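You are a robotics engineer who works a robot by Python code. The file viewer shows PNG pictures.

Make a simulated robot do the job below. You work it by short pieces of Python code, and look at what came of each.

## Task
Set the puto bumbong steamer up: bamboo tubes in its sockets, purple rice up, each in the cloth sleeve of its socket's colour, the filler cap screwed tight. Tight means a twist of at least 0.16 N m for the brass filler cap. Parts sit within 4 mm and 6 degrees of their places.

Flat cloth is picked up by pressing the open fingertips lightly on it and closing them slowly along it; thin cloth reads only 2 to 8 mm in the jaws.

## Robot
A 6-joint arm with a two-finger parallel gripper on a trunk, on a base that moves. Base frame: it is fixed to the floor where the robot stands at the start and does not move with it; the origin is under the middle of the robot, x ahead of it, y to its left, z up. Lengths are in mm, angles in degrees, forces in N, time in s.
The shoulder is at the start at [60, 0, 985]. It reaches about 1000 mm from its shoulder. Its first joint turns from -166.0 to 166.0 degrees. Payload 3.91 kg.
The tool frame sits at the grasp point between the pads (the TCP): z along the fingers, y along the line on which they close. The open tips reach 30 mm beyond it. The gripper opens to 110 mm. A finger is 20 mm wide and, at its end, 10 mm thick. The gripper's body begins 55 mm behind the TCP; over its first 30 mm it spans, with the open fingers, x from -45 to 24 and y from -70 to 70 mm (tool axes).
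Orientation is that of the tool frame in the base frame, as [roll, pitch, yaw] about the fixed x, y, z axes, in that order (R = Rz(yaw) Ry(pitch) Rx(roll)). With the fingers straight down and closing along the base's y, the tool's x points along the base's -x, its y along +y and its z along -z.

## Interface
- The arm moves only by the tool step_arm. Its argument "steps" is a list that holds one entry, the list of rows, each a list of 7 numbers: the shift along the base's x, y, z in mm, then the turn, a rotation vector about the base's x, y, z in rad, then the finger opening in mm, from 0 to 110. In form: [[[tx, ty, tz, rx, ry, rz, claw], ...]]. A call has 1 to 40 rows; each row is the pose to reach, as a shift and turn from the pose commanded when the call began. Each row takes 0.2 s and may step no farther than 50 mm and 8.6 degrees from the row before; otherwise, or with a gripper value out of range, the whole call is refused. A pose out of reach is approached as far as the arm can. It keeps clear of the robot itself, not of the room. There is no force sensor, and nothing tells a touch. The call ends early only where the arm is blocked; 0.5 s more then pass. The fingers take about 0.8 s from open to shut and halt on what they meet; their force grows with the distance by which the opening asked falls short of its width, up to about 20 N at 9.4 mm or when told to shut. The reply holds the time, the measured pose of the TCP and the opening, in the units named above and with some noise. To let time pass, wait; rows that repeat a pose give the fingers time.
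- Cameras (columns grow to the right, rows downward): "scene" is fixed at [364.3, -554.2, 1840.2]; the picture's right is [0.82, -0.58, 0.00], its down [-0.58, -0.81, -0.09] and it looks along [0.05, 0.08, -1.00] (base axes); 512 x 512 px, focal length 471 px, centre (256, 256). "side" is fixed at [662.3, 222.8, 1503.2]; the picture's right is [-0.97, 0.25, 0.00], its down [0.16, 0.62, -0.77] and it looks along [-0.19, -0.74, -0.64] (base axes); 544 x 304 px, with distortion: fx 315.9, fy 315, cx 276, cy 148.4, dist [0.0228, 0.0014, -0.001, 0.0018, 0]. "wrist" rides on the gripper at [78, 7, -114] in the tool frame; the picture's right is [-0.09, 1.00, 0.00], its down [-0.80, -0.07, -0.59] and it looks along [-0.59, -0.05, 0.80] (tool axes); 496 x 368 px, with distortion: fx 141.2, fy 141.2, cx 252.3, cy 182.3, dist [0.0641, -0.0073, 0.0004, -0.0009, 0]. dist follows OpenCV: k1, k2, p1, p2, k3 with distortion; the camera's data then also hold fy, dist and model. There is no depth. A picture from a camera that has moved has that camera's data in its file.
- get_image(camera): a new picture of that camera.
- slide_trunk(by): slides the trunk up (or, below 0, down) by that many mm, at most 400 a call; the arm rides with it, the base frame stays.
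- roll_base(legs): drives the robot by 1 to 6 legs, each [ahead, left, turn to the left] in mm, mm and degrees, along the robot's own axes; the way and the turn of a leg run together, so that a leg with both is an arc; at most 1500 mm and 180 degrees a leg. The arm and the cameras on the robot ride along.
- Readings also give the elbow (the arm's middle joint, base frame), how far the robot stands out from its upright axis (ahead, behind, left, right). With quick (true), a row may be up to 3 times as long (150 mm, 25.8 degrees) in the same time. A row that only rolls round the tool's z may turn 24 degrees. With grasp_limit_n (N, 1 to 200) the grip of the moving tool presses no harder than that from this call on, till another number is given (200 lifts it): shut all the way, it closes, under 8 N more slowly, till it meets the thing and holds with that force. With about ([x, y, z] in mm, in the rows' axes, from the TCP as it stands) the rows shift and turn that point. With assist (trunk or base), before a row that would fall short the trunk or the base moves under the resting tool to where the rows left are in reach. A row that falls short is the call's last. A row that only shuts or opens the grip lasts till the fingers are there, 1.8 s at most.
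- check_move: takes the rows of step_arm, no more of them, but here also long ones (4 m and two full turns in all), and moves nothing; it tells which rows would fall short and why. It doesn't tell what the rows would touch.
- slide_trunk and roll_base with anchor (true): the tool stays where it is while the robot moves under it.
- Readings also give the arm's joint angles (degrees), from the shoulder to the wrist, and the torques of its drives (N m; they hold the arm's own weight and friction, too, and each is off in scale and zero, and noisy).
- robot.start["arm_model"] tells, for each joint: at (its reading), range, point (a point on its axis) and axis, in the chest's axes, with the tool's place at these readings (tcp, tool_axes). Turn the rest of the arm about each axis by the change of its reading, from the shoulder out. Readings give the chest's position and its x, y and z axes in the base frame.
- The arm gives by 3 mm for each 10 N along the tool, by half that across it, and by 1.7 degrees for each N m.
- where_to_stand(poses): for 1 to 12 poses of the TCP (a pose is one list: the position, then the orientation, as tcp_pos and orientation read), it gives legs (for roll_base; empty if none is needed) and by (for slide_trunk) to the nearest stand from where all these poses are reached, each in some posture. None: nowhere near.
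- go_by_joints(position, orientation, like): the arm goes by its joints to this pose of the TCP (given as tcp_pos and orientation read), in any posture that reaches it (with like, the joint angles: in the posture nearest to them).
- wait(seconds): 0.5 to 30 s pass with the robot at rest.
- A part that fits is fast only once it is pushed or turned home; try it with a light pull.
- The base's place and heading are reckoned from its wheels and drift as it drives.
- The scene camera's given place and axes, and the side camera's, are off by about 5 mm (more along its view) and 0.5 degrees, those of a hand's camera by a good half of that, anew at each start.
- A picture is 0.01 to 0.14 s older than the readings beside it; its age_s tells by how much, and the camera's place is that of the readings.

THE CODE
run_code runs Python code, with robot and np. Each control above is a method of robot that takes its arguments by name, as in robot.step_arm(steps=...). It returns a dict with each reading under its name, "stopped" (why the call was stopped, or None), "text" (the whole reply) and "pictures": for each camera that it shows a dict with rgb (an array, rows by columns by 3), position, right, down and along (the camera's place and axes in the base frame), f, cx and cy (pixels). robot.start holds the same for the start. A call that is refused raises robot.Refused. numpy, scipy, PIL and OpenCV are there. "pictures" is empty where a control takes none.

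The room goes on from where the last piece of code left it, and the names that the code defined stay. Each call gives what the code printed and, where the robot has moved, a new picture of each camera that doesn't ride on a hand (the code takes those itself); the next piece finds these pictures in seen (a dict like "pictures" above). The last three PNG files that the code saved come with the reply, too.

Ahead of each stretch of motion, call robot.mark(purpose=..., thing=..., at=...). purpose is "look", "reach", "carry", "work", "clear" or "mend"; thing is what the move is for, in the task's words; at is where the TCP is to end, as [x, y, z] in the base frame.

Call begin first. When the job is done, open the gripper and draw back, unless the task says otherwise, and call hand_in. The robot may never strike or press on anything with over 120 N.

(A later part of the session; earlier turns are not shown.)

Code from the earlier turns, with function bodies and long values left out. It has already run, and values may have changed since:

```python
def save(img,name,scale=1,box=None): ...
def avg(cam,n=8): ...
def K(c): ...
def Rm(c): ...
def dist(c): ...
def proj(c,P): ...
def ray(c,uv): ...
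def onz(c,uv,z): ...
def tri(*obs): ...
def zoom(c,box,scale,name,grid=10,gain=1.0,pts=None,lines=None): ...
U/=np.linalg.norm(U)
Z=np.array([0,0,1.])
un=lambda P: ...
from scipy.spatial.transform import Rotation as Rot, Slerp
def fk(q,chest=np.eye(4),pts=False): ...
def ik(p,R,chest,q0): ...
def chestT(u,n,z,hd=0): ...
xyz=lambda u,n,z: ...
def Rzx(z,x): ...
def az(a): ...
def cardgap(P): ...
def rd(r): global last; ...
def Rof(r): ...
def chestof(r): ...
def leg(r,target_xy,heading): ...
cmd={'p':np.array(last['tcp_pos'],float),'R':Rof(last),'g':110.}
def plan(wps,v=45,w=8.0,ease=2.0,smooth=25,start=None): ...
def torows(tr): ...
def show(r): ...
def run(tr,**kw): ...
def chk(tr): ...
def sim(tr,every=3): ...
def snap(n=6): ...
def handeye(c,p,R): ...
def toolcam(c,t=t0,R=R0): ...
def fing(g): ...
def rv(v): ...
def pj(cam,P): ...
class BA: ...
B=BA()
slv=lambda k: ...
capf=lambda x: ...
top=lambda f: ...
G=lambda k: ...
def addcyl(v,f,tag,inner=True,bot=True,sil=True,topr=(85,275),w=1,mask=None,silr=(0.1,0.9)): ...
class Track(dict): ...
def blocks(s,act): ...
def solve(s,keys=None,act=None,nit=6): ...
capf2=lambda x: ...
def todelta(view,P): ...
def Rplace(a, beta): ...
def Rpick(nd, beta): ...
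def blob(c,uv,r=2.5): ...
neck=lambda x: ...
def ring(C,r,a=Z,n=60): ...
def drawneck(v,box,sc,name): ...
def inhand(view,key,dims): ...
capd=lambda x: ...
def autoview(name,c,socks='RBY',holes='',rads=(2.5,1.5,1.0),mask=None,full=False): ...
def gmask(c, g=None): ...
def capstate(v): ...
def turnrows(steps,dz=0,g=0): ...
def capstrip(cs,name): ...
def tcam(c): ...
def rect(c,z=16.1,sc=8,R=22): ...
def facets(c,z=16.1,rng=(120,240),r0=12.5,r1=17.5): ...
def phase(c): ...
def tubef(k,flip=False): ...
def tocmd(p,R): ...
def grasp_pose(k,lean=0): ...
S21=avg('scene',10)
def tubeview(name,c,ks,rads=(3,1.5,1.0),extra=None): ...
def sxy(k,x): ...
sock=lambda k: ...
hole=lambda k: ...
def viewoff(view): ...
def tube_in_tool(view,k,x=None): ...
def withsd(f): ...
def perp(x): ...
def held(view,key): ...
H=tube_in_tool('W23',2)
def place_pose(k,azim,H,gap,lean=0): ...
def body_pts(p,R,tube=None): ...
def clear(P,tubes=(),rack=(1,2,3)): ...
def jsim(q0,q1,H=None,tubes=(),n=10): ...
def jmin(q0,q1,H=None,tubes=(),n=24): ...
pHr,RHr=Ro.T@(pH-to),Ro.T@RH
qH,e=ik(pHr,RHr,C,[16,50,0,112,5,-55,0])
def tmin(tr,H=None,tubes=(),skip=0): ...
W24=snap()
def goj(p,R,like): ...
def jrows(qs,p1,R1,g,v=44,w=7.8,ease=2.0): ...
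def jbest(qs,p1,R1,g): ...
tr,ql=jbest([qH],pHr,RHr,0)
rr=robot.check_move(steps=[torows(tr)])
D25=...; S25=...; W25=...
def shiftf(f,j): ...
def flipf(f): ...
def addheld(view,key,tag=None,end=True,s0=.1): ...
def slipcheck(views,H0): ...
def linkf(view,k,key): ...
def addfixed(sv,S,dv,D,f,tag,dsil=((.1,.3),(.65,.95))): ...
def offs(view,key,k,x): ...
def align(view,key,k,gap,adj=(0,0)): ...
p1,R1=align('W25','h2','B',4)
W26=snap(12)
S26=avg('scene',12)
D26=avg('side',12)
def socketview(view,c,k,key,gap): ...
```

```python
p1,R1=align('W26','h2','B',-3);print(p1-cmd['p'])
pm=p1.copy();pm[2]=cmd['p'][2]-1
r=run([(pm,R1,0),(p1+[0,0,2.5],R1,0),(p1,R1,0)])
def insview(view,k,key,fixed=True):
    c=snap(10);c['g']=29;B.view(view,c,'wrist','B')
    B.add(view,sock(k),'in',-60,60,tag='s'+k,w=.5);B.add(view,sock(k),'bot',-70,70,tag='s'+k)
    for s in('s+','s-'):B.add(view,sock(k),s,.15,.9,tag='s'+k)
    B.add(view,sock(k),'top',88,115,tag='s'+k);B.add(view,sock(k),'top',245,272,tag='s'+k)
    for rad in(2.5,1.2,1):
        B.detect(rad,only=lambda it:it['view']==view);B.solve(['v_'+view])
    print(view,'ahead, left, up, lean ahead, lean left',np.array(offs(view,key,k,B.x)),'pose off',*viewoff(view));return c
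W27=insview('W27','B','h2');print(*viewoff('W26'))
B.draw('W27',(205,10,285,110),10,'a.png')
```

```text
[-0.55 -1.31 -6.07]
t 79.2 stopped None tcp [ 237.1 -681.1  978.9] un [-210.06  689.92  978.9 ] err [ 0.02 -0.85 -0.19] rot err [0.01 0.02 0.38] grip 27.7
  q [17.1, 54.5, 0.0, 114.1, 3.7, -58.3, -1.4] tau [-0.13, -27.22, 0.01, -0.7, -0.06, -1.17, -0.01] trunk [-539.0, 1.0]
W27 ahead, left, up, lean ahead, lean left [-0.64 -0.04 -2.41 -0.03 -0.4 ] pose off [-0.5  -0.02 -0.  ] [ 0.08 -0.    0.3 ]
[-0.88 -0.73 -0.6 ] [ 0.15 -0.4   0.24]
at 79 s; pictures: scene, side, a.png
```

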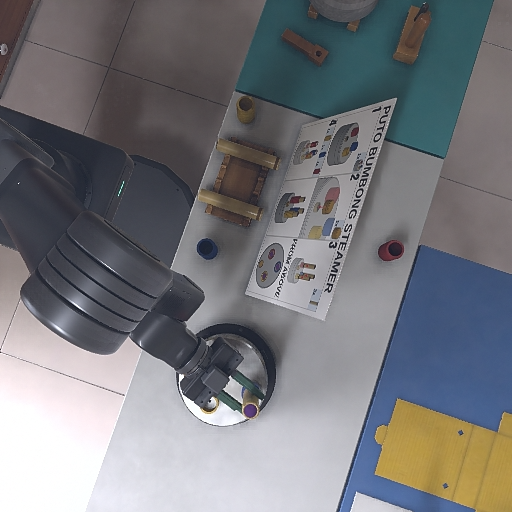

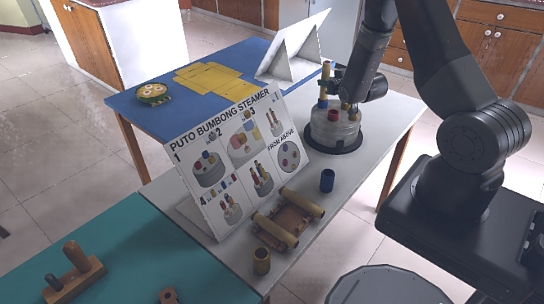

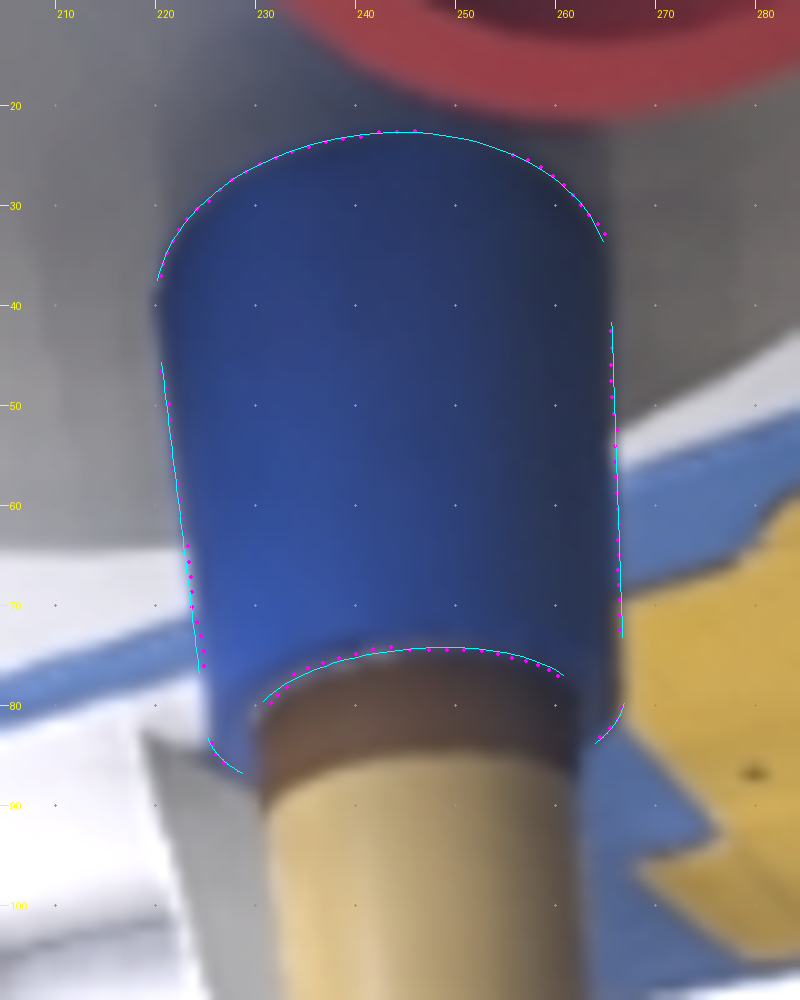

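```python
def down(d,v=10):
    return run(plan([(cmd['p']-[0,0,d],cmd['R'],cmd['g'])],v=v,ease=1.0))
tau0=np.array(last['joint torques'])
f_=cmd['R'][:,2]*[1,1,0];f_/=np.linalg.norm(f_)
r=run(plan([(cmd['p']-[0,0,12]+0.3*f_,cmd['R'],0)],v=10,ease=1.0))
if abs(r['tcp_pos'][2]-cmd['p'][2])<2.2 and r['joint torques'][1]-tau0[1]<2.5:
    r=down(15)
W28=insview('W28','B','h2')
B.draw('W28',(170,20,330,170),6,'a.png')
```

```text
t 80.1 stopped None tcp [ 238.1 -681.7  965.5] un [-209.61  690.99  965.5 ] err [ 0.95 -1.16 -1.59] rot err [0.27 0.2  0.3 ] grip 27.7
  q [16.9, 56.3, 0.0, 113.4, 3.9, -59.2, -1.4] tau [-0.52, -29.35, 0.41, -1.22, -0.38, -1.09, 0.13] trunk [-539.0, 1.0]
t 81.0 stopped None tcp [ 236.8 -680.7  953.3] un [-210.07  689.42  953.3 ] err [-0.35 -0.16  1.21] rot err [-0.29  0.    0.29] grip 27.7
  q [17.0, 58.8, 0.0, 113.0, 3.7, -61.7, -1.2] tau [-0.87, -23.17, 0.25, 0.65, -0.27, 0.43, 0.06] trunk [-539.0, 1.0]
W28 ahead, left, up, lean ahead, lean left [  0.11   0.37 -26.38   0.32  -0.44] pose off [-0.06  0.15  2.92] [-0.27 -0.05  0.3 ]
at 81 s; pictures: scene, side, a.png
```

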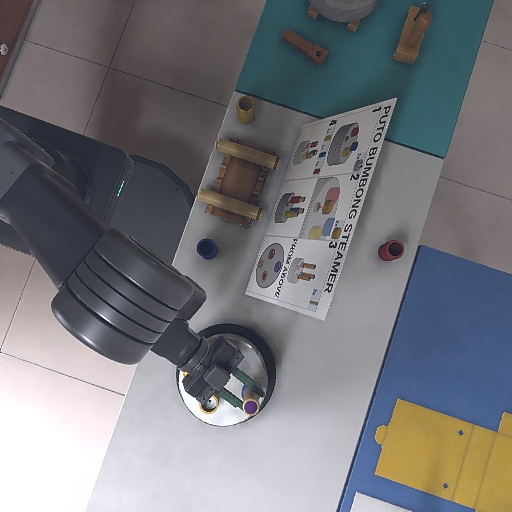

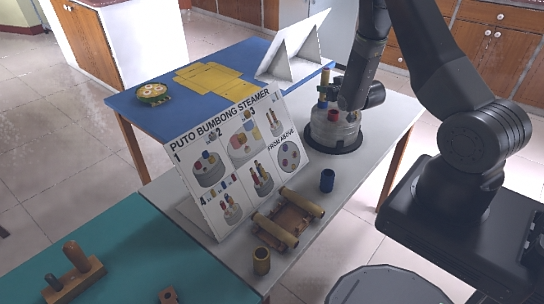

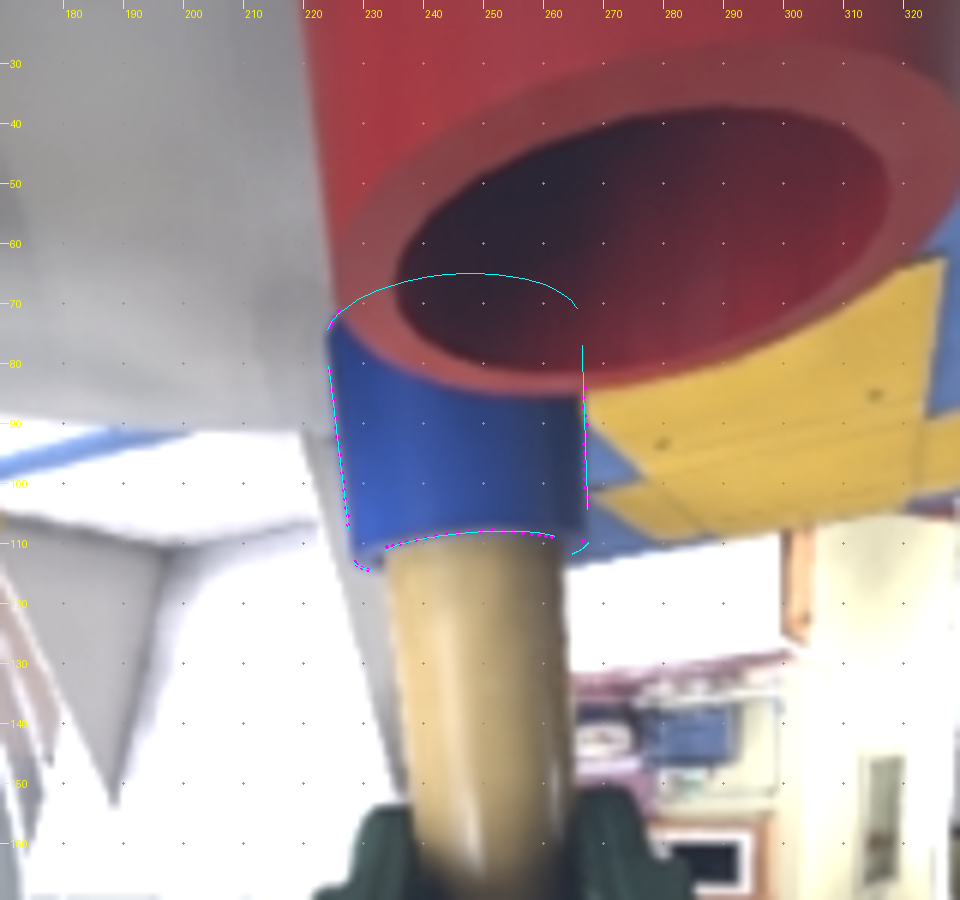

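```python
C=chestof(last)
def rep(p,R): Ro,t=B.odo('B');return Ro.T@(p-t),Ro.T@R
for k,q0 in ((3,[-35,66,0,120,30,-25,-171]),(1,[-45,62,0,104,90,-14,133])):
  for BETA in (20,25):
    for lean in (-8,-4,0,4,8):
        gp,gR=grasp_pose(k,lean);q=np.array(q0,float);s='%d b%d lean %d'%(k,BETA,lean)
        for d in (0*Z,30*Z,60*Z,110*Z):
            q,e=ik(*rep(gp+d,gR),C,q);s+='  '+str(q[[0,4,5,6]].round(0))
        print(s)
BETA=20
```

```text
3 b20 lean -8  [ -35.    9.  -32. -153.]  [ -35.   10.  -28. -155.]  [ -35.   13.  -22. -157.]  [ -34.   25.  -10. -172.]
3 b20 lean -4  [ -37.   19.  -27. -162.]  [ -37.   23.  -22. -166.]  [ -36.   30.  -17. -175.]  [ -20.  105.   -3. -266.]
3 b20 lean 0  [ -38.   33.  -22. -176.]  [ -37.   41.  -18. -186.]  [ -34.   60.  -12. -208.]  [ -22.  110.   -7. -271.]
3 b20 lean 4  [ -38.   51.  -19. -196.]  [ -35.   64.  -16. -212.]  [ -31.   82.  -13. -234.]  [ -24.  113.  -12. -273.]
3 b20 lean 8  [ -37.   69.  -19. -216.]  [ -34.   80.  -18. -230.]  [ -31.   93.  -17. -246.]  [ -27.  115.  -17. -274.]
3 b25 lean -8  [ -38.   14.  -40. -154.]  [ -38.   15.  -36. -156.]  [ -37.   17.  -31. -159.]  [ -37.   25.  -19. -169.]
3 b25 lean -4  [ -40.   22.  -35. -161.]  [ -39.   24.  -31. -165.]  [ -39.   29.  -26. -170.]  [ -35.   49.  -14. -195.]
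3 b25 lean 0  [ -41.   32.  -31. -171.]  [ -40.   36.  -27. -177.]  [ -39.   44.  -22. -187.]  [ -33.   74.  -13. -224.]
3 b25 lean 4  [ -42.   44.  -28. -184.]  [ -40.   50.  -24. -192.]  [ -38.   61.  -21. -206.]  [ -32.   87.  -16. -240.]
3 b25 lean 8  [ -41.   57.  -26. -198.]  [ -40.   64.  -24. -208.]  [ -38.   74.  -22. -222.]  [ -32.   95.  -19. -249.]
1 b20 lean -8  [-51.  44. -15. 186.]  [-48.  62. -10. 164.]  [-42.  92.  -7. 129.]  [-34. 132.  -6.  81.]
1 b20 lean -4  [-47.  75. -12. 149.]  [-44.  92. -10. 129.]  [-40. 109. -10. 109.]  [-36. 133. -11.  81.]
1 b20 lean 0  [-45.  95. -14. 127.]  [-43. 106. -14. 113.]  [-41. 117. -14. 100.]  [-38. 133. -16.  81.]
1 b20 lean 4  [-45. 106. -17. 114.]  [-43. 114. -18. 105.]  [-42. 121. -19.  95.]  [-40. 134. -22.  81.]
1 b20 lean 8  [-45. 113. -21. 107.]  [-44. 119. -22.  99.]  [-43. 125. -23.  92.]  [-42. 134. -27.  80.]
1 b25 lean -8  [-53.  43. -22. 190.]  [-52.  51. -19. 180.]  [-50.  65. -15. 163.]  [-43.  98. -11. 123.]
1 b25 lean -4  [-52.  61. -19. 169.]  [-50.  72. -17. 156.]  [-47.  85. -15. 139.]  [-42. 109. -14. 110.]
1 b25 lean 0  [-50.  78. -19. 149.]  [-49.  88. -18. 137.]  [-46.  98. -18. 124.]  [-43. 115. -18. 102.]
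1 b25 lean 4  [-50.  91. -21. 134.]  [-48.  98. -21. 124.]  [-47. 106. -21. 114.]  [-44. 119. -23.  98.]
1 b25 lean 8  [-49. 100. -24. 123.]  [-48. 106. -24. 116.]  [-47. 112. -25. 108.]  [-46. 122. -27.  94.]
at 81 s; pictures: none, as the robot has not moved
```

```python
GZ=19.5
def jpath(qs,p1,R1,g,start=None,w=8.2,v=45,ease=2.0):
    sv=dict(cmd)
    if start is not None: cmd.update(p=start[0],R=start[1],g=start[2])
    try: return jrows(qs,p1,R1,g,v=v,w=w,ease=ease)
    finally: cmd.update(sv)
gp3,gR3=grasp_pose(3,5);pP,RP=rep(gp3+65*Z,gR3)
qP,e=ik(pP,RP,C,[-31,50,0,120,85,-14,122]);print(qP.round(0))
pB=cmd['p']-60*cmd['R'][:,2]+[0,0,3];qB,e=ik(pB,cmd['R'],C,last['joint angles']);print(qB.round(0))
for qm in [(qB+qP)/2,(qB+qP)/2+[0,-10,0,6,0,0,0],np.array([0,42,0,126,30,-45,45.])]:
    tr,ql=jpath([qm,qP],pP,RP,44,start=(pB,cmd['R'],44))
    print(len(tr),tmin(tr,None,'B',skip=1))
for (p,R,g),q in list(zip(tr,ql))[::2]:print(un(p).round(0),q.round(0),clear(body_pts(p,R),'B'))
```

```text
[-30.  49.   0. 115.  89. -14. 118.]
[ 16.  55.   0. 122.   5. -68.  -1.]
22 {'card': 69, 'steamer': 0, 'sleeves': 19, 'rack': 33, 'chest': 82, 'TB': 44}
22 {'card': 115, 'steamer': 51, 'sleeves': 41, 'rack': 34, 'chest': 79, 'TB': 46}
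23 {'card': 106, 'steamer': 55, 'sleeves': 42, 'rack': 34, 'chest': 82, 'TB': 48}
[-185.  637.  979.] [ 16.  55.   0. 123.   5. -67.   1.] {'card': 139, 'steamer': 60, 'sleeves': 147, 'rack': 245, 'chest': 122, 'TB': 42}
[-167.  631.  995.] [ 12.  50.   0. 124.  11. -61.  13.] {'card': 137, 'steamer': 69, 'sleeves': 140, 'rack': 231, 'chest': 126, 'TB': 53}
[-145.  622. 1004.] [  7.  45.   0. 125.  18. -54.  26.] {'card': 130, 'steamer': 70, 'sleeves': 146, 'rack': 224, 'chest': 129, 'TB': 71}
[-122.  612. 1001.] [  3.  42.   0. 126.  25. -48.  38.] {'card': 124, 'steamer': 61, 'sleeves': 152, 'rack': 216, 'chest': 122, 'TB': 89}
[-96. 598. 985.] [ -2.  42.   0. 126.  33. -43.  49.] {'card': 116, 'steamer': 55, 'sleeves': 154, 'rack': 207, 'chest': 114, 'TB': 110}
[-69. 585. 968.] [ -6.  42.   0. 125.  41. -38.  61.] {'card': 110, 'steamer': 68, 'sleeves': 124, 'rack': 203, 'chest': 108, 'TB': 135}
[-38. 574. 951.] [-10.  42.   0. 125.  49. -33.  72.] {'card': 107, 'steamer': 87, 'sleeves': 97, 'rack': 167, 'chest': 93, 'TB': 162}
[ -3. 564. 935.] [-15.  43.   0. 123.  57. -28.  82.] {'card': 107, 'steamer': 104, 'sleeves': 66, 'rack': 137, 'chest': 85, 'TB': 195}
[ 36. 554. 919.] [-19.  44.   0. 121.  66. -24.  93.] {'card': 109, 'steamer': 137, 'sleeves': 45, 'rack': 96, 'chest': 82, 'TB': 234}
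[ 79. 543. 901.] [-24.  46.   0. 119.  75. -20. 103.] {'card': 112, 'steamer': 183, 'sleeves': 55, 'rack': 60, 'chest': 85, 'TB': 271}
[125. 532. 883.] [-28.  48.   0. 117.  84. -16. 113.] {'card': 116, 'steamer': 219, 'sleeves': 42, 'rack': 42, 'chest': 90, 'TB': 309}
[150. 525. 872.] [-30.  49.   0. 115.  89. -14. 118.] {'card': 115, 'steamer': 237, 'sleeves': 57, 'rack': 34, 'chest': 96, 'TB': 331}
at 81 s; pictures: none, as the robot has not moved
```

```python
def letgo(thing,back=60,g=44.,up=2.0):
    p0=cmd['p']+[0,0,up];R=cmd['R'].copy();pB=p0-back*R[:,2]
    robot.mark(purpose='clear',thing=thing,at=[float(a) for a in pB])
    return run([(p0,R,cmd['g']),(p0,R,g)][1:]+plan([(pB,R,g)],v=30,ease=1.5,start=(p0,R,g))) if up==0 else run([(p0,R,g),(p0,R,g)]+plan([(pB,R,g)],v=30,ease=1.5,start=(p0,R,g)))
r=letgo('bamboo tube in the blue socket');W29=snap();W29['g']=44
tr,ql=jrows([np.array([0,42,0,126,30,-45,45.]),qP],pP,RP,44,w=8.2)
print(tmin(tr,None,'B'));rr=chk(tr)
if 'every row' in rr['text']:
    robot.mark(purpose='reach',thing='bamboo tube (near one)',at=[float(a) for a in rep(gp3,gR3)[0]])
    r=run(tr);W30=snap(10);W30['g']=44;S30=avg('scene',12);D30=avg('side',12)
    tubeview('W30',W30,(1,3));B.draw('W30',(100,0,400,210),4,'a.png')
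    zoom(S30,(185,330,295,440),8,'b.png');zoom(W29,(130,0,380,210),4,'c.png')
```

```text
t 82.5 stopped None tcp [ 224.1 -626.1  973.4] un [-188.13  637.83  973.4 ] err [ 0.1  -0.24 -1.58] rot err [ 0.1  -0.32  0.32] grip 44.0
  q [16.4, 55.8, 0.0, 122.5, 4.0, -67.8, -0.3] tau [-0.2, -25.3, -0.11, 0.33, -0.05, -1.07, 0.01] trunk [-539.0, 1.0]
{'card': 106, 'steamer': 54, 'sleeves': 42, 'rack': 34, 'chest': 82, 'TB': 42}
23 rows: every row is in reach
t 88.2 stopped None tcp [ 430.1 -336.6  870.7] un [148.94 525.45 870.7 ] err [-0.25 -0.92 -1.67] rot err [-0.12  0.24 -0.14] grip 44.0
  q [-30.6, 49.6, 0.0, 115.5, 88.0, -14.0, 118.7] tau [0.28, -24.15, 0.18, 0.52, -0.08, -0.27, 0.06] trunk [-539.0, 1.0]
at 88 s; pictures: scene, side, a.png, b.png, c.png
```

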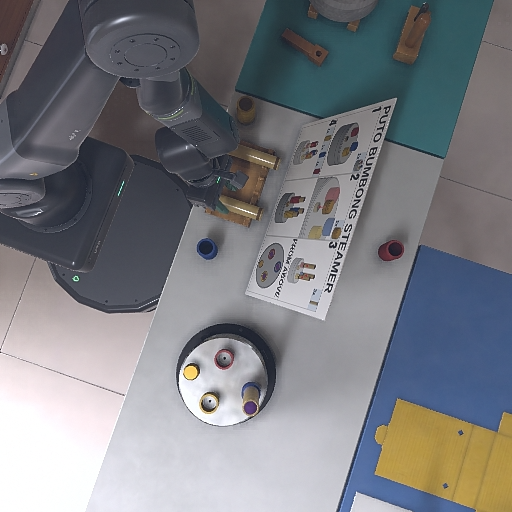

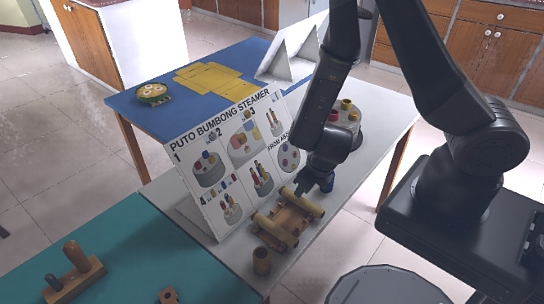

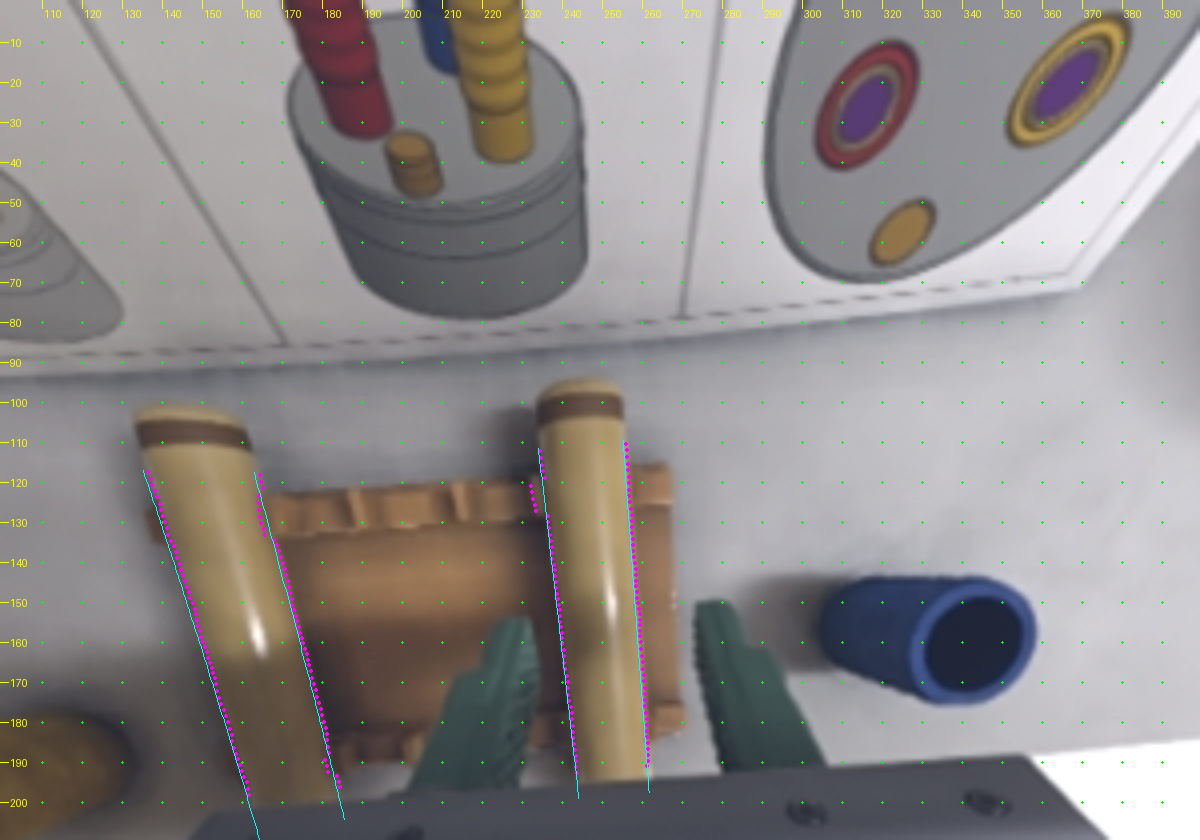

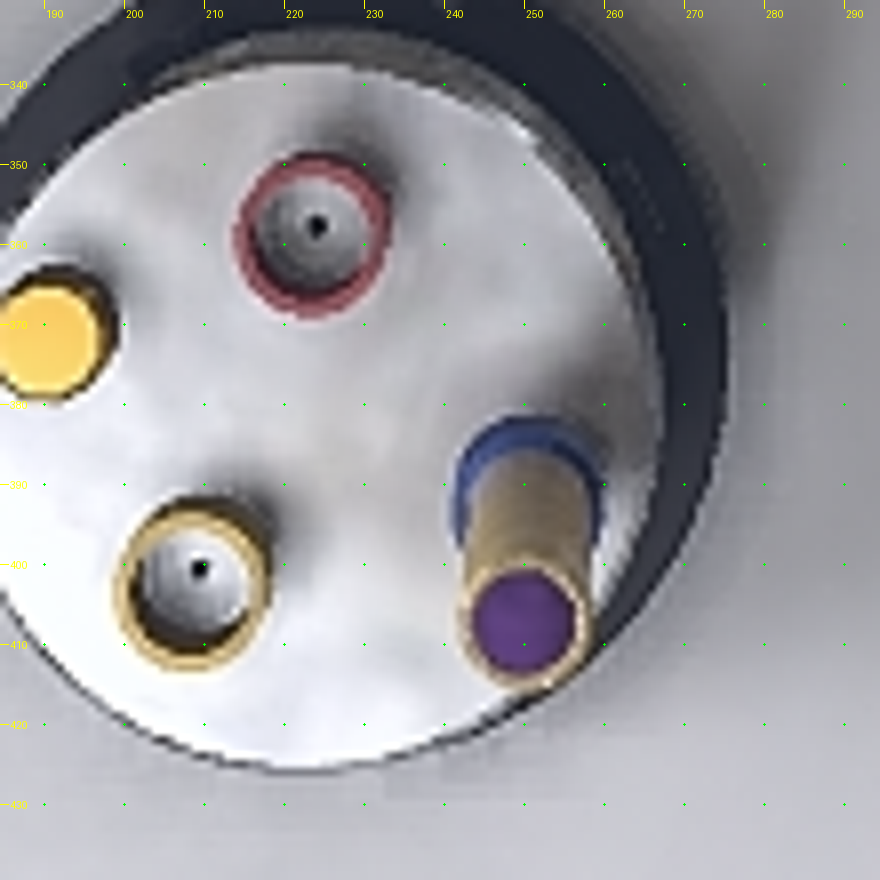

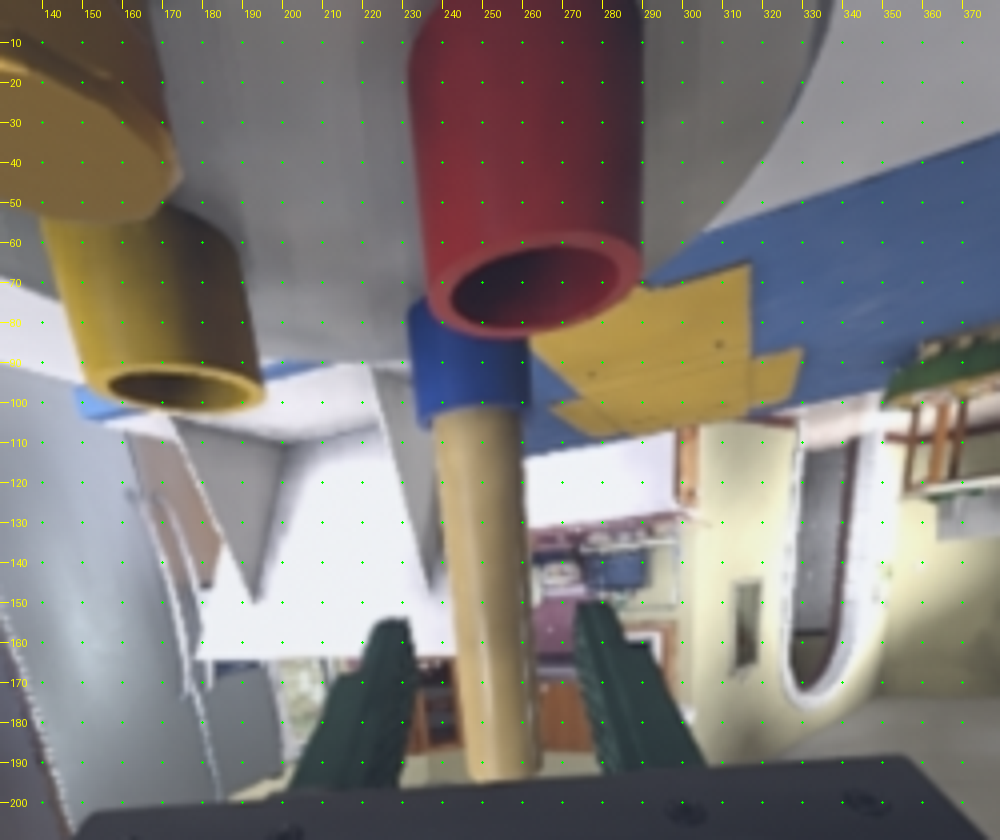

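```python
def addbands(view,k):
    for j in(0,1):B.add(view,shiftf(tubef(k,True),j),'top',-55,55,tag='t%d'%k)
addbands('W30',1);addbands('W30',3);addcyl('W30',slv('B'),'lB')
for rad in(2.5,1.2,1):
    B.detect(rad,only=lambda it:it['view']=='W30');print(B.solve())
B.rep(['tz','tube','t1','t3','v_W30','zt','slv'])
for uv in [(224.3,357.6),(209.6,400.5)]:print(blob(S30,uv)-blob(S21,uv))
offp,offr=viewoff('W30');print(offp,offr)
gp3,gR3=grasp_pose(3,5);pG,RG=tocmd(gp3,gR3)
tr=plan([(pG,RG,44)],v=16,ease=1.5);sim(tr,1);rr=chk(tr)
if 'every row' in rr['text']:
    r=run(tr);W31=snap(10);W31['g']=44
    tubeview('W31',W31,(1,3));addbands('W31',1);addbands('W31',3)
    for rad in(2.5,1.2,1):
        B.detect(rad,only=lambda it:it['view']=='W31');print(B.solve())
    print(*withsd(lambda x:tube_in_tool('W31',3,x)))
    B.draw('W31',(60,30,360,210),4,'a.png')
```

```text
523.1
514.5
513.6
tz [788.49] +- [0.62]
tube [ 14.48 148.44] +- [0.03 0.52]
t1 [273.13 537.7   -0.18   0.04   0.03] +- [0.79 0.88 0.17 0.23 0.18]
t3 [149.28 537.41  -0.29   0.11   0.16] +- [0.77 0.82 0.15 0.23 0.17]
v_W30 [ 0.28  0.67  0.05  0.01 -0.08 -0.01] +- [0.35 0.37 0.31 0.1  0.1  0.08]
zt [761.32] +- [0.66]
slv [67.35 20.45 14.77] +- [0.34 0.06 0.09]
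[ 0.04 -0.02]
[ 0.   -0.04]
[-0.88 -0.77 -1.69] [-0.12  0.11 -0.14]
0 [150. 525. 868.] q [-31.  50.   0. 115.  85. -14. 122.] e 0.0 card 331 wrist [ 167.  455. 1060.]
1 [150. 525. 855.] q [-33.  53.   0. 115.  78. -15. 132.] e 0.0 card 330 wrist [ 167.  455. 1047.]
2 [150. 525. 841.] q [-35.  56.   0. 115.  70. -16. 142.] e 0.0 card 328 wrist [ 167.  455. 1033.]
3 [150. 525. 827.] q [-36.  59.   0. 115.  63. -17. 150.] e 0.0 card 326 wrist [ 168.  455. 1019.]
4 [151. 524. 814.] q [-37.  62.   0. 115.  57. -18. 157.] e 0.0 card 324 wrist [ 168.  455. 1006.]
5 [151. 524. 809.] q [-38.  63.   0. 114.  56. -19. 160.] e 0.0 card 323 wrist [ 168.  455. 1001.]
max joint step 9.878215212337807
6 rows: every row is in reach
t 89.7 stopped None tcp [ 432.5 -336.   807.7] un [151.23 526.38 807.7 ] err [ 1.56 -1.31 -1.28] rot err [-0.24  0.36 -0.23] grip 44.0
  q [-37.4, 62.5, 0.0, 113.8, 58.4, -18.5, 156.6] tau [-0.35, -27.73, 0.32, 2.2, -0.06, -0.46, 0.02] trunk [-539.0, 1.0]
533.5
532.1
530.5
[72.77  0.95 46.89 19.88  0.01] [0.35 0.18 0.56 0.2  0.11]
at 90 s; pictures: scene, side, a.png
```

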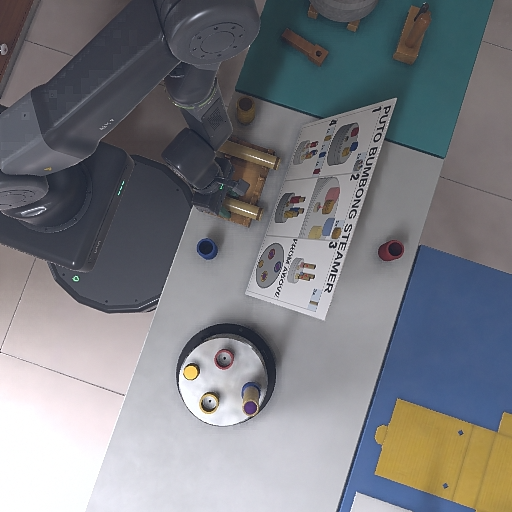

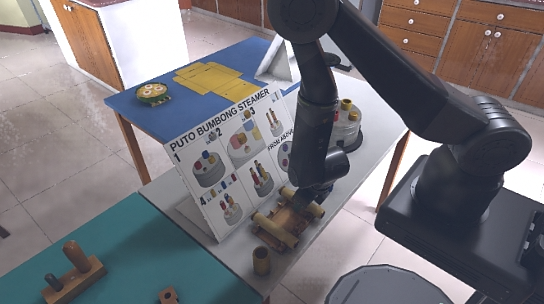

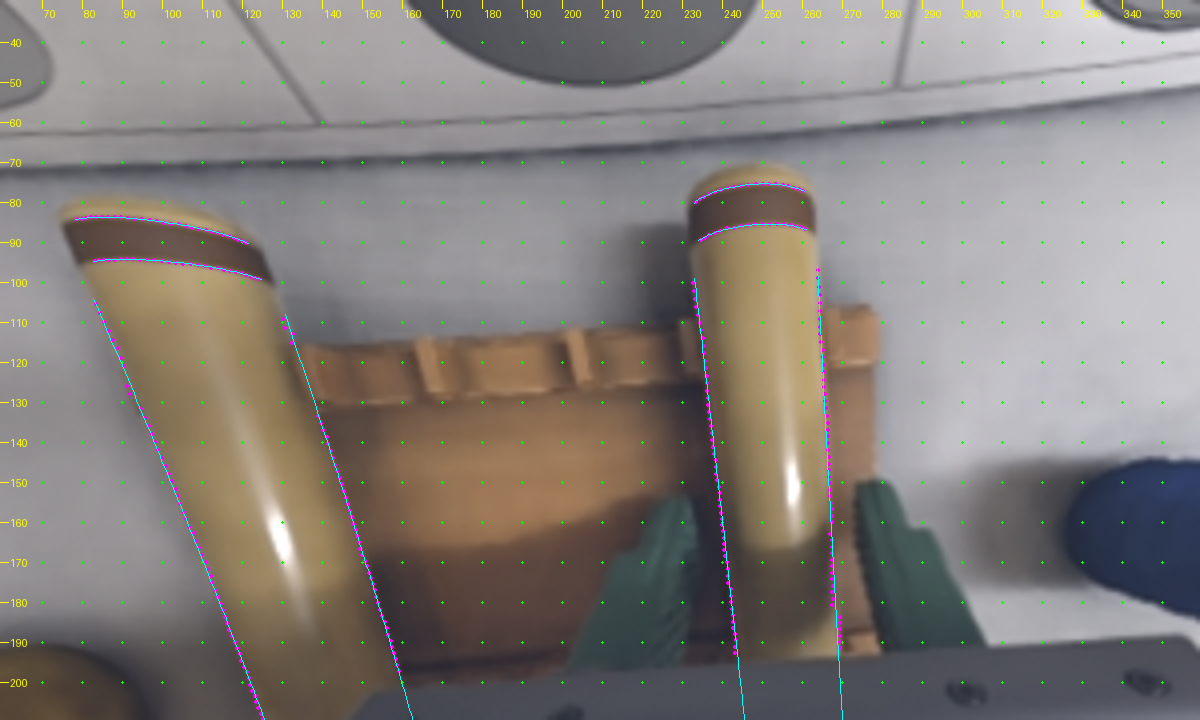

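```python
def closeon(k,view,newview,others,deeper=0.8):
    v=tube_in_tool(view,k);t_=cmd['p']+cmd['R']@np.array([0,v[1]*.85,deeper])
    r=run([(t_,cmd['R'],38.),(t_,cmd['R'],0.)]);c=snap(10);c['g']=29
    tubeview(newview,c,others,rads=(2.5,))
    for o in others:addbands(newview,o)
    return c
W32=closeon(3,'W31','W32',(1,))
def startheld(view,k,key):
    if any(i['view']==view for i in B.items):
        for rad in(2.5,1.2,1):
            B.detect(rad,only=lambda it:it['view']==view);B.solve(['v_'+view])
    H=tube_in_tool(view,k);print('on rack',H);H[1]=0;H[4]=0
    B.par(key,H,[3,.25,3,1,.2]);addheld(view,key);B.extra.append(linkf(view,k,key))
    for rad in(2.5,1.2,1):
        B.detect(rad,only=lambda it:it['tag']==key);B.solve([key,'v_'+view])
    print(B.solve());B.rep([key]);return B.x[key].copy()
H=startheld('W32',3,'h3')
pH,RH=rep(*place_pose('Y',-28,H,35));qH,e=ik(pH,RH,C,[25,50,0,119,5,-60,0]);print(qH.round(0))
q0,_=ik(cmd['p'],cmd['R'],C,last['joint angles'])
q1,_=ik(cmd['p']+[0,0,25],cmd['R'],C,q0);q2,_=ik(cmd['p']+[0,0,70]-10*U,cmd['R'],C,q1);print(q0.round(0),q1.round(0),q2.round(0))
def jrows2(qs,p1,R1,g,**kw): return jrows(qs,p1,R1,g,**kw)
tr,ql=jrows([q1,np.array([-28,47,0,118,78,-17,124.]),np.array([2,36,0,127,38,-40,55.]),qH],pH,RH,0,w=8.2)
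for (p,R,g),q in list(zip(tr,ql)):print(un(p).round(0),q.round(0),clear(body_pts(p,R,H),'B'))
chk(tr)
```

```text
t 91.0 stopped None tcp [ 431.8 -336.5  808.2] un [150.37 526.38 808.2 ] err [ 1.41 -1.08 -0.1 ] rot err [-0.13  0.21 -0.27] grip 28.2
  q [-37.5, 62.7, 0.0, 114.1, 56.9, -18.7, 158.2] tau [-0.5, -25.11, -0.11, 1.31, 0.03, -0.14, -0.02] trunk [-539.0, 1.0]
on rack [73.18  0.27 46.96 19.93  0.02]
541.0
h3 [72.8  -0.06 46.61 19.89 -0.03] +- [0.35 0.14 0.62 0.24 0.15]
[ 26.  48.   0. 122.   1. -60.  -0.]
[-38.  63.   0. 114.  56. -19. 159.] [-35.  58.   0. 115.  67. -16. 145.] [-29.  48.   0. 116.  88. -13. 117.]
[150. 523. 812.] [-37.  62.   0. 115.  57. -18. 157.] {'card': 36, 'steamer': 235, 'sleeves': 55, 'rack': 0, 'chest': 79, 'TB': 333}
[152. 523. 827.] [-36.  59.   0. 115.  65. -16. 149.] {'card': 43, 'steamer': 236, 'sleeves': 57, 'rack': 0, 'chest': 80, 'TB': 333}
[144. 532. 857.] [-33.  53.   0. 116.  73. -16. 137.] {'card': 51, 'steamer': 228, 'sleeves': 50, 'rack': 19, 'chest': 91, 'TB': 324}
[120. 536. 888.] [-29.  47.   0. 118.  78. -17. 125.] {'card': 65, 'steamer': 214, 'sleeves': 42, 'rack': 49, 'chest': 100, 'TB': 304}
[ 92. 540. 904.] [-25.  45.   0. 119.  77. -18. 115.] {'card': 69, 'steamer': 196, 'sleeves': 52, 'rack': 62, 'chest': 99, 'TB': 280}
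[ 65. 544. 916.] [-21.  43.   0. 121.  74. -20. 107.] {'card': 73, 'steamer': 170, 'sleeves': 59, 'rack': 79, 'chest': 97, 'TB': 260}
[ 40. 548. 928.] [-18.  41.   0. 122.  71. -22. 101.] {'card': 76, 'steamer': 145, 'sleeves': 57, 'rack': 102, 'chest': 94, 'TB': 241}
[ 15. 551. 939.] [-16.  40.   0. 123.  67. -24.  94.] {'card': 80, 'steamer': 123, 'sleeves': 65, 'rack': 125, 'chest': 93, 'TB': 219}
[ -7. 555. 950.] [-13.  39.   0. 124.  63. -26.  89.] {'card': 83, 'steamer': 107, 'sleeves': 78, 'rack': 149, 'chest': 92, 'TB': 197}
[-29. 558. 961.] [-11.  38.   0. 125.  59. -29.  83.] {'card': 86, 'steamer': 97, 'sleeves': 96, 'rack': 171, 'chest': 94, 'TB': 177}
[-49. 562. 972.] [ -8.  37.   0. 125.  54. -31.  77.] {'card': 89, 'steamer': 94, 'sleeves': 116, 'rack': 185, 'chest': 97, 'TB': 159}
[-68. 566. 982.] [ -6.  37.   0. 126.  50. -33.  72.] {'card': 92, 'steamer': 92, 'sleeves': 136, 'rack': 202, 'chest': 101, 'TB': 143}
[-87. 570. 993.] [ -3.  36.   0. 127.  46. -36.  66.] {'card': 95, 'steamer': 80, 'sleeves': 147, 'rack': 221, 'chest': 108, 'TB': 128}
[-104.  574. 1002.] [ -0.  36.   0. 127.  42. -38.  61.] {'card': 101, 'steamer': 75, 'sleeves': 160, 'rack': 237, 'chest': 117, 'TB': 114}
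[-121.  578. 1011.] [  2.  36.   0. 127.  38. -40.  55.] {'card': 108, 'steamer': 74, 'sleeves': 177, 'rack': 247, 'chest': 123, 'TB': 101}
[-138.  582. 1019.] [  5.  36.   0. 127.  34. -42.  49.] {'card': 118, 'steamer': 73, 'sleeves': 193, 'rack': 248, 'chest': 123, 'TB': 90}
[-153.  586. 1025.] [  7.  37.   0. 127.  30. -44.  43.] {'card': 130, 'steamer': 67, 'sleeves': 187, 'rack': 251, 'chest': 124, 'TB': 81}
[-169.  590. 1029.] [ 10.  38.   0. 126.  26. -46.  37.] {'card': 143, 'steamer': 64, 'sleeves': 183, 'rack': 257, 'chest': 125, 'TB': 73}
[-183.  595. 1031.] [ 13.  39.   0. 126.  22. -49.  31.] {'card': 158, 'steamer': 61, 'sleeves': 183, 'rack': 265, 'chest': 128, 'TB': 65}
[-197.  599. 1032.] [ 15.  40.   0. 125.  18. -51.  25.] {'card': 174, 'steamer': 57, 'sleeves': 188, 'rack': 271, 'chest': 134, 'TB': 57}
[-211.  603. 1031.] [ 18.  42.   0. 125.  14. -53.  18.] {'card': 190, 'steamer': 53, 'sleeves': 190, 'rack': 276, 'chest': 129, 'TB': 50}
[-225.  608. 1028.] [ 20.  44.   0. 124.  10. -55.  12.] {'card': 193, 'steamer': 48, 'sleeves': 193, 'rack': 283, 'chest': 122, 'TB': 43}
[-238.  613. 1023.] [ 23.  46.   0. 123.   5. -57.   6.] {'card': 195, 'steamer': 42, 'sleeves': 201, 'rack': 294, 'chest': 118, 'TB': 38}
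[-248.  616. 1019.] [ 25.  47.   0. 122.   2. -59.   1.] {'card': 197, 'steamer': 37, 'sleeves': 208, 'rack': 305, 'chest': 121, 'TB': 37}
[-253.  616. 1016.] [ 26.  48.   0. 122.   1. -60.  -0.] {'card': 199, 'steamer': 34, 'sleeves': 213, 'rack': 310, 'chest': 123, 'TB': 39}
25 rows: every row is in reach
at 91 s; pictures: scene, side
```

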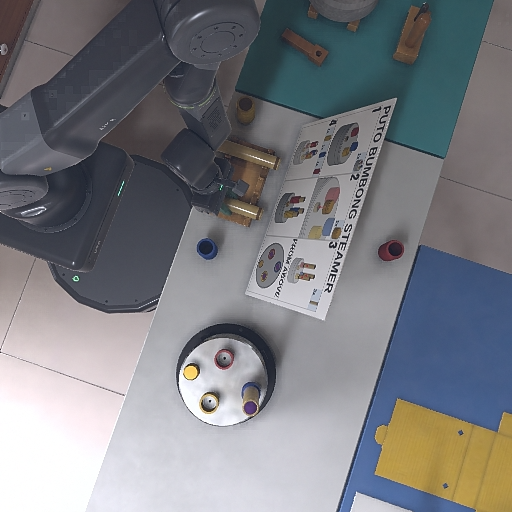

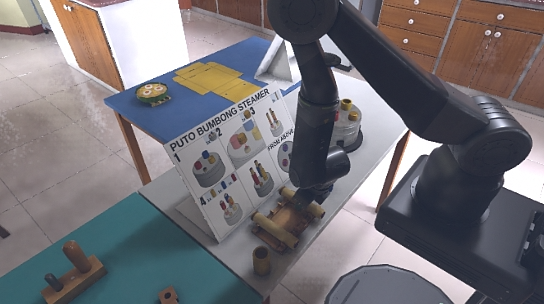

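```python
def straight_start(tr,n=2):
    tr=list(tr)
    for i in range(n):tr[i]=(np.r_[cmd['p'][:2],tr[i][0][2]],cmd['R'],tr[i][2])
    return tr
def stepmax(tr):
    P=[cmd['p']]+[t[0] for t in tr];R=Rot.from_matrix([cmd['R']]+[t[1] for t in tr]);return np.linalg.norm(np.diff(P,axis=0),axis=1).max().round(1),np.degrees((R[1:]*R[:-1].inv()).magnitude()).max().round(1)
tr=straight_start(tr);print(stepmax(tr));rr=chk(tr)
robot.mark(purpose='carry',thing='bamboo tube to the yellow socket',at=[float(a) for a in pH-[0,0,62]])
r=run(tr)
def hover(n,k,key,side=True):
    W=snap(12);W['g']=29;S=avg('scene',12);D=avg('side',12)
    B.view('W%d'%n,W,'wrist','B');slipcheck(['W%d'%n],B.x[key]);addheld('W%d'%n,key)
    B.add('W%d'%n,sock(k),'top',95,265,tag='s'+k);B.add('W%d'%n,sock(k),'in',0,360,tag='s'+k)
    addfixed('S%d'%n,S,'D%d'%n if side else None,D,held('W%d'%n,key),key)
    return W,S,D
W33,S33,D33=hover(33,'Y','h3',side=False)
for rad in(3,1.2,1):
    B.detect(rad,only=lambda it:it['view'] in('W33','S33'));print(B.solve())
print('ahead, left, up, lean ahead, lean left',*withsd(lambda x:offs('W33','h3','Y',x)));B.rep(['h3','v_W33'])
B.draw('W33',(190,0,330,160),6,'a.png');B.draw('S33',(175,385,235,445),12,'b.png');zoom(D33,(295,40,375,150),8,'c.png')
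```

```text
(np.float64(39.4), np.float64(7.9))
25 rows: every row is in reach
t 97.2 stopped None tcp [ 159.5 -647.8 1014.1] un [-253.1   617.27 1014.1 ] err [ 0.33 -1.23 -2.1 ] rot err [ 0.17 -0.38  0.18] grip 28.2
  q [25.9, 48.1, 0.0, 121.8, 0.4, -59.9, 0.3] tau [-0.51, -25.03, 0.16, -0.63, -0.07, -1.27, 0.04] trunk [-539.0, 1.0]
W33 [72.85 -0.21 46.61 19.89  0.17]
568.7
554.1
551.8
ahead, left, up, lean ahead, lean left [ 1.11 -0.31 33.26 -0.07  0.42] [0.61 0.18 0.43 0.22 0.11]
h3 [72.82 -0.1  46.83 19.93 -0.  ] +- [0.35 0.13 0.55 0.2  0.12]
v_W33 [-0.51  0.15 -0.11 -0.    0.03 -0.01] +- [0.28 0.43 0.35 0.11 0.09 0.12]
at 97 s; pictures: scene, side, a.png, b.png, c.png
```

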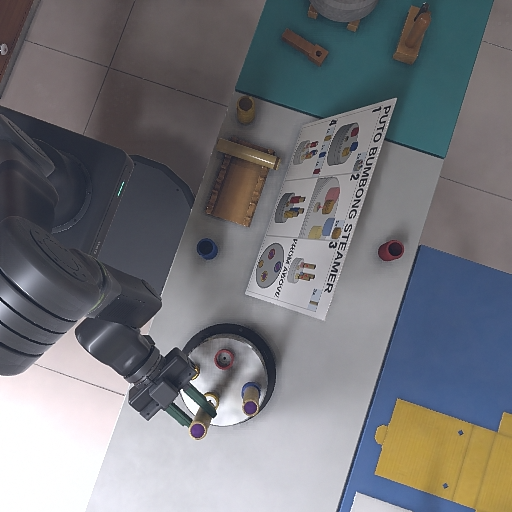

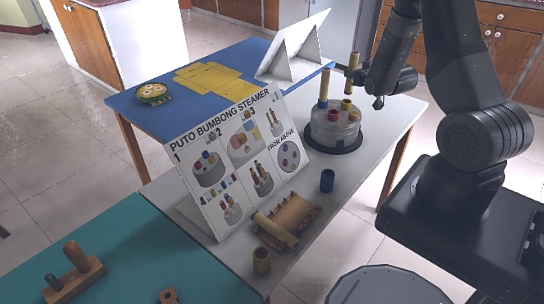

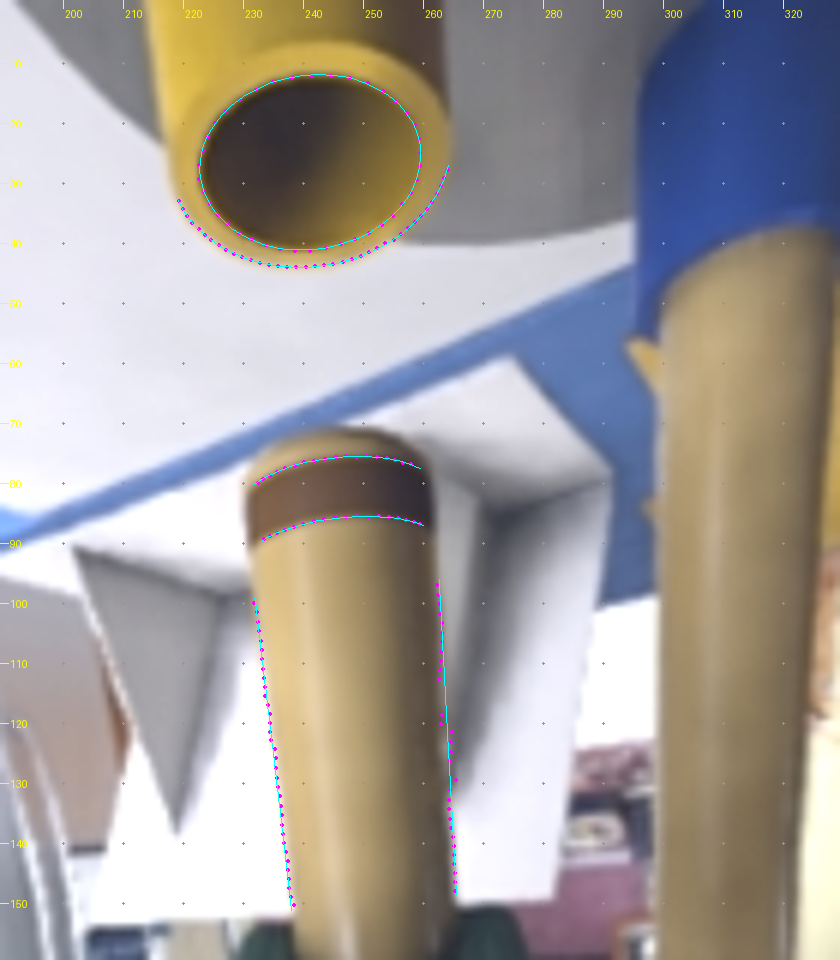

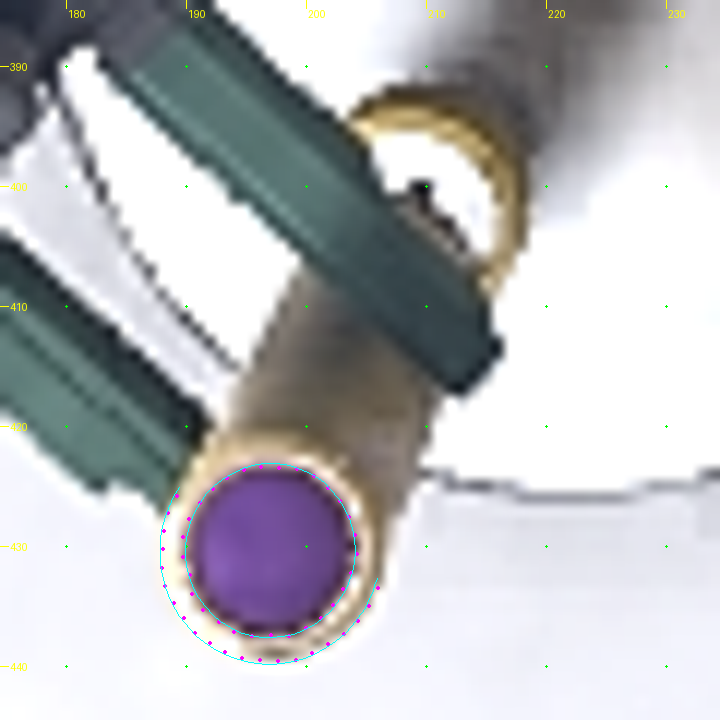

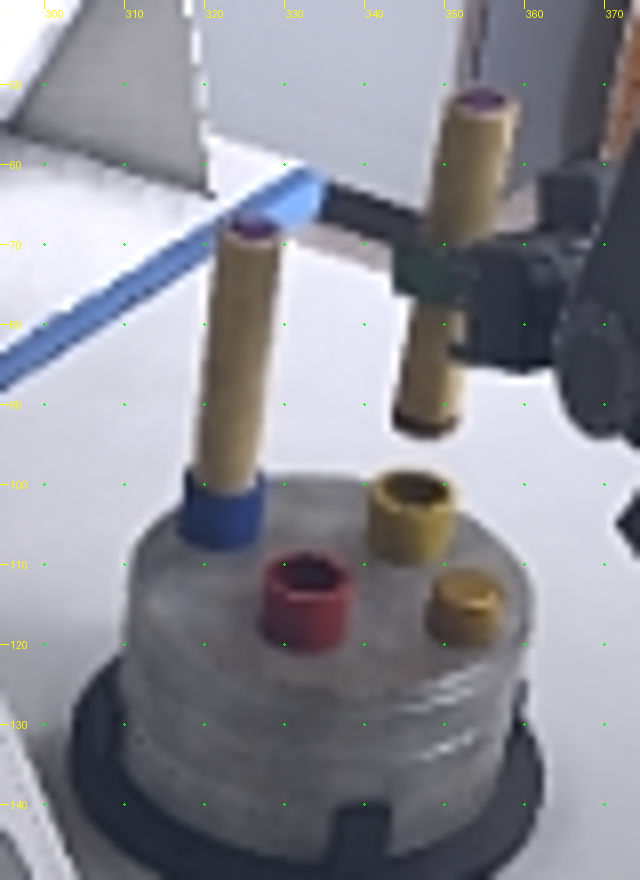

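```python
def approach(n,prev,k,key,adj=(0,0),gap=3):
    p1,R1=align(prev,key,k,gap,adj);r=run(plan([(p1,R1,0)],v=20))
    W=snap(12);W['g']=29;S=avg('scene',12);socketview('W%d'%n,W,k,key,gap);addfixed('S%d'%n,S,None,None,held('W%d'%n,key),key)
    for rad in(2.5,1.2,1):
        B.detect(rad,only=lambda it:it['view'] in('W%d'%n,'S%d'%n));B.solve()
    print('ahead, left, up, lean ahead, lean left',*withsd(lambda x:offs('W%d'%n,key,k,x)));B.rep([key]);B.draw('W%d'%n,(205,10,285,110),9,'a.png');return W
W34=approach(34,'W33','Y','h3',adj=(0.5,-0.5))
```

```text
t 98.2 stopped None tcp [ 159.5 -646.2  987.5] un [-252.16  615.98  987.5 ] err [-0.   -0.39  1.58] rot err [ 0.3  -0.03  0.11] grip 28.2
  q [25.5, 53.3, 0.0, 121.3, 1.0, -64.6, -0.5] tau [0.26, -26.13, 0.36, -0.17, -0.12, -1.24, 0.05] trunk [-539.0, 1.0]
ahead, left, up, lean ahead, lean left [-0.96 -0.5   4.98 -0.19 -0.3 ] [0.53 0.12 0.38 0.2  0.11]
h3 [72.84 -0.14 47.   19.96  0.02] +- [0.35 0.12 0.52 0.19 0.1 ]
at 98 s; pictures: scene, side, a.png
```

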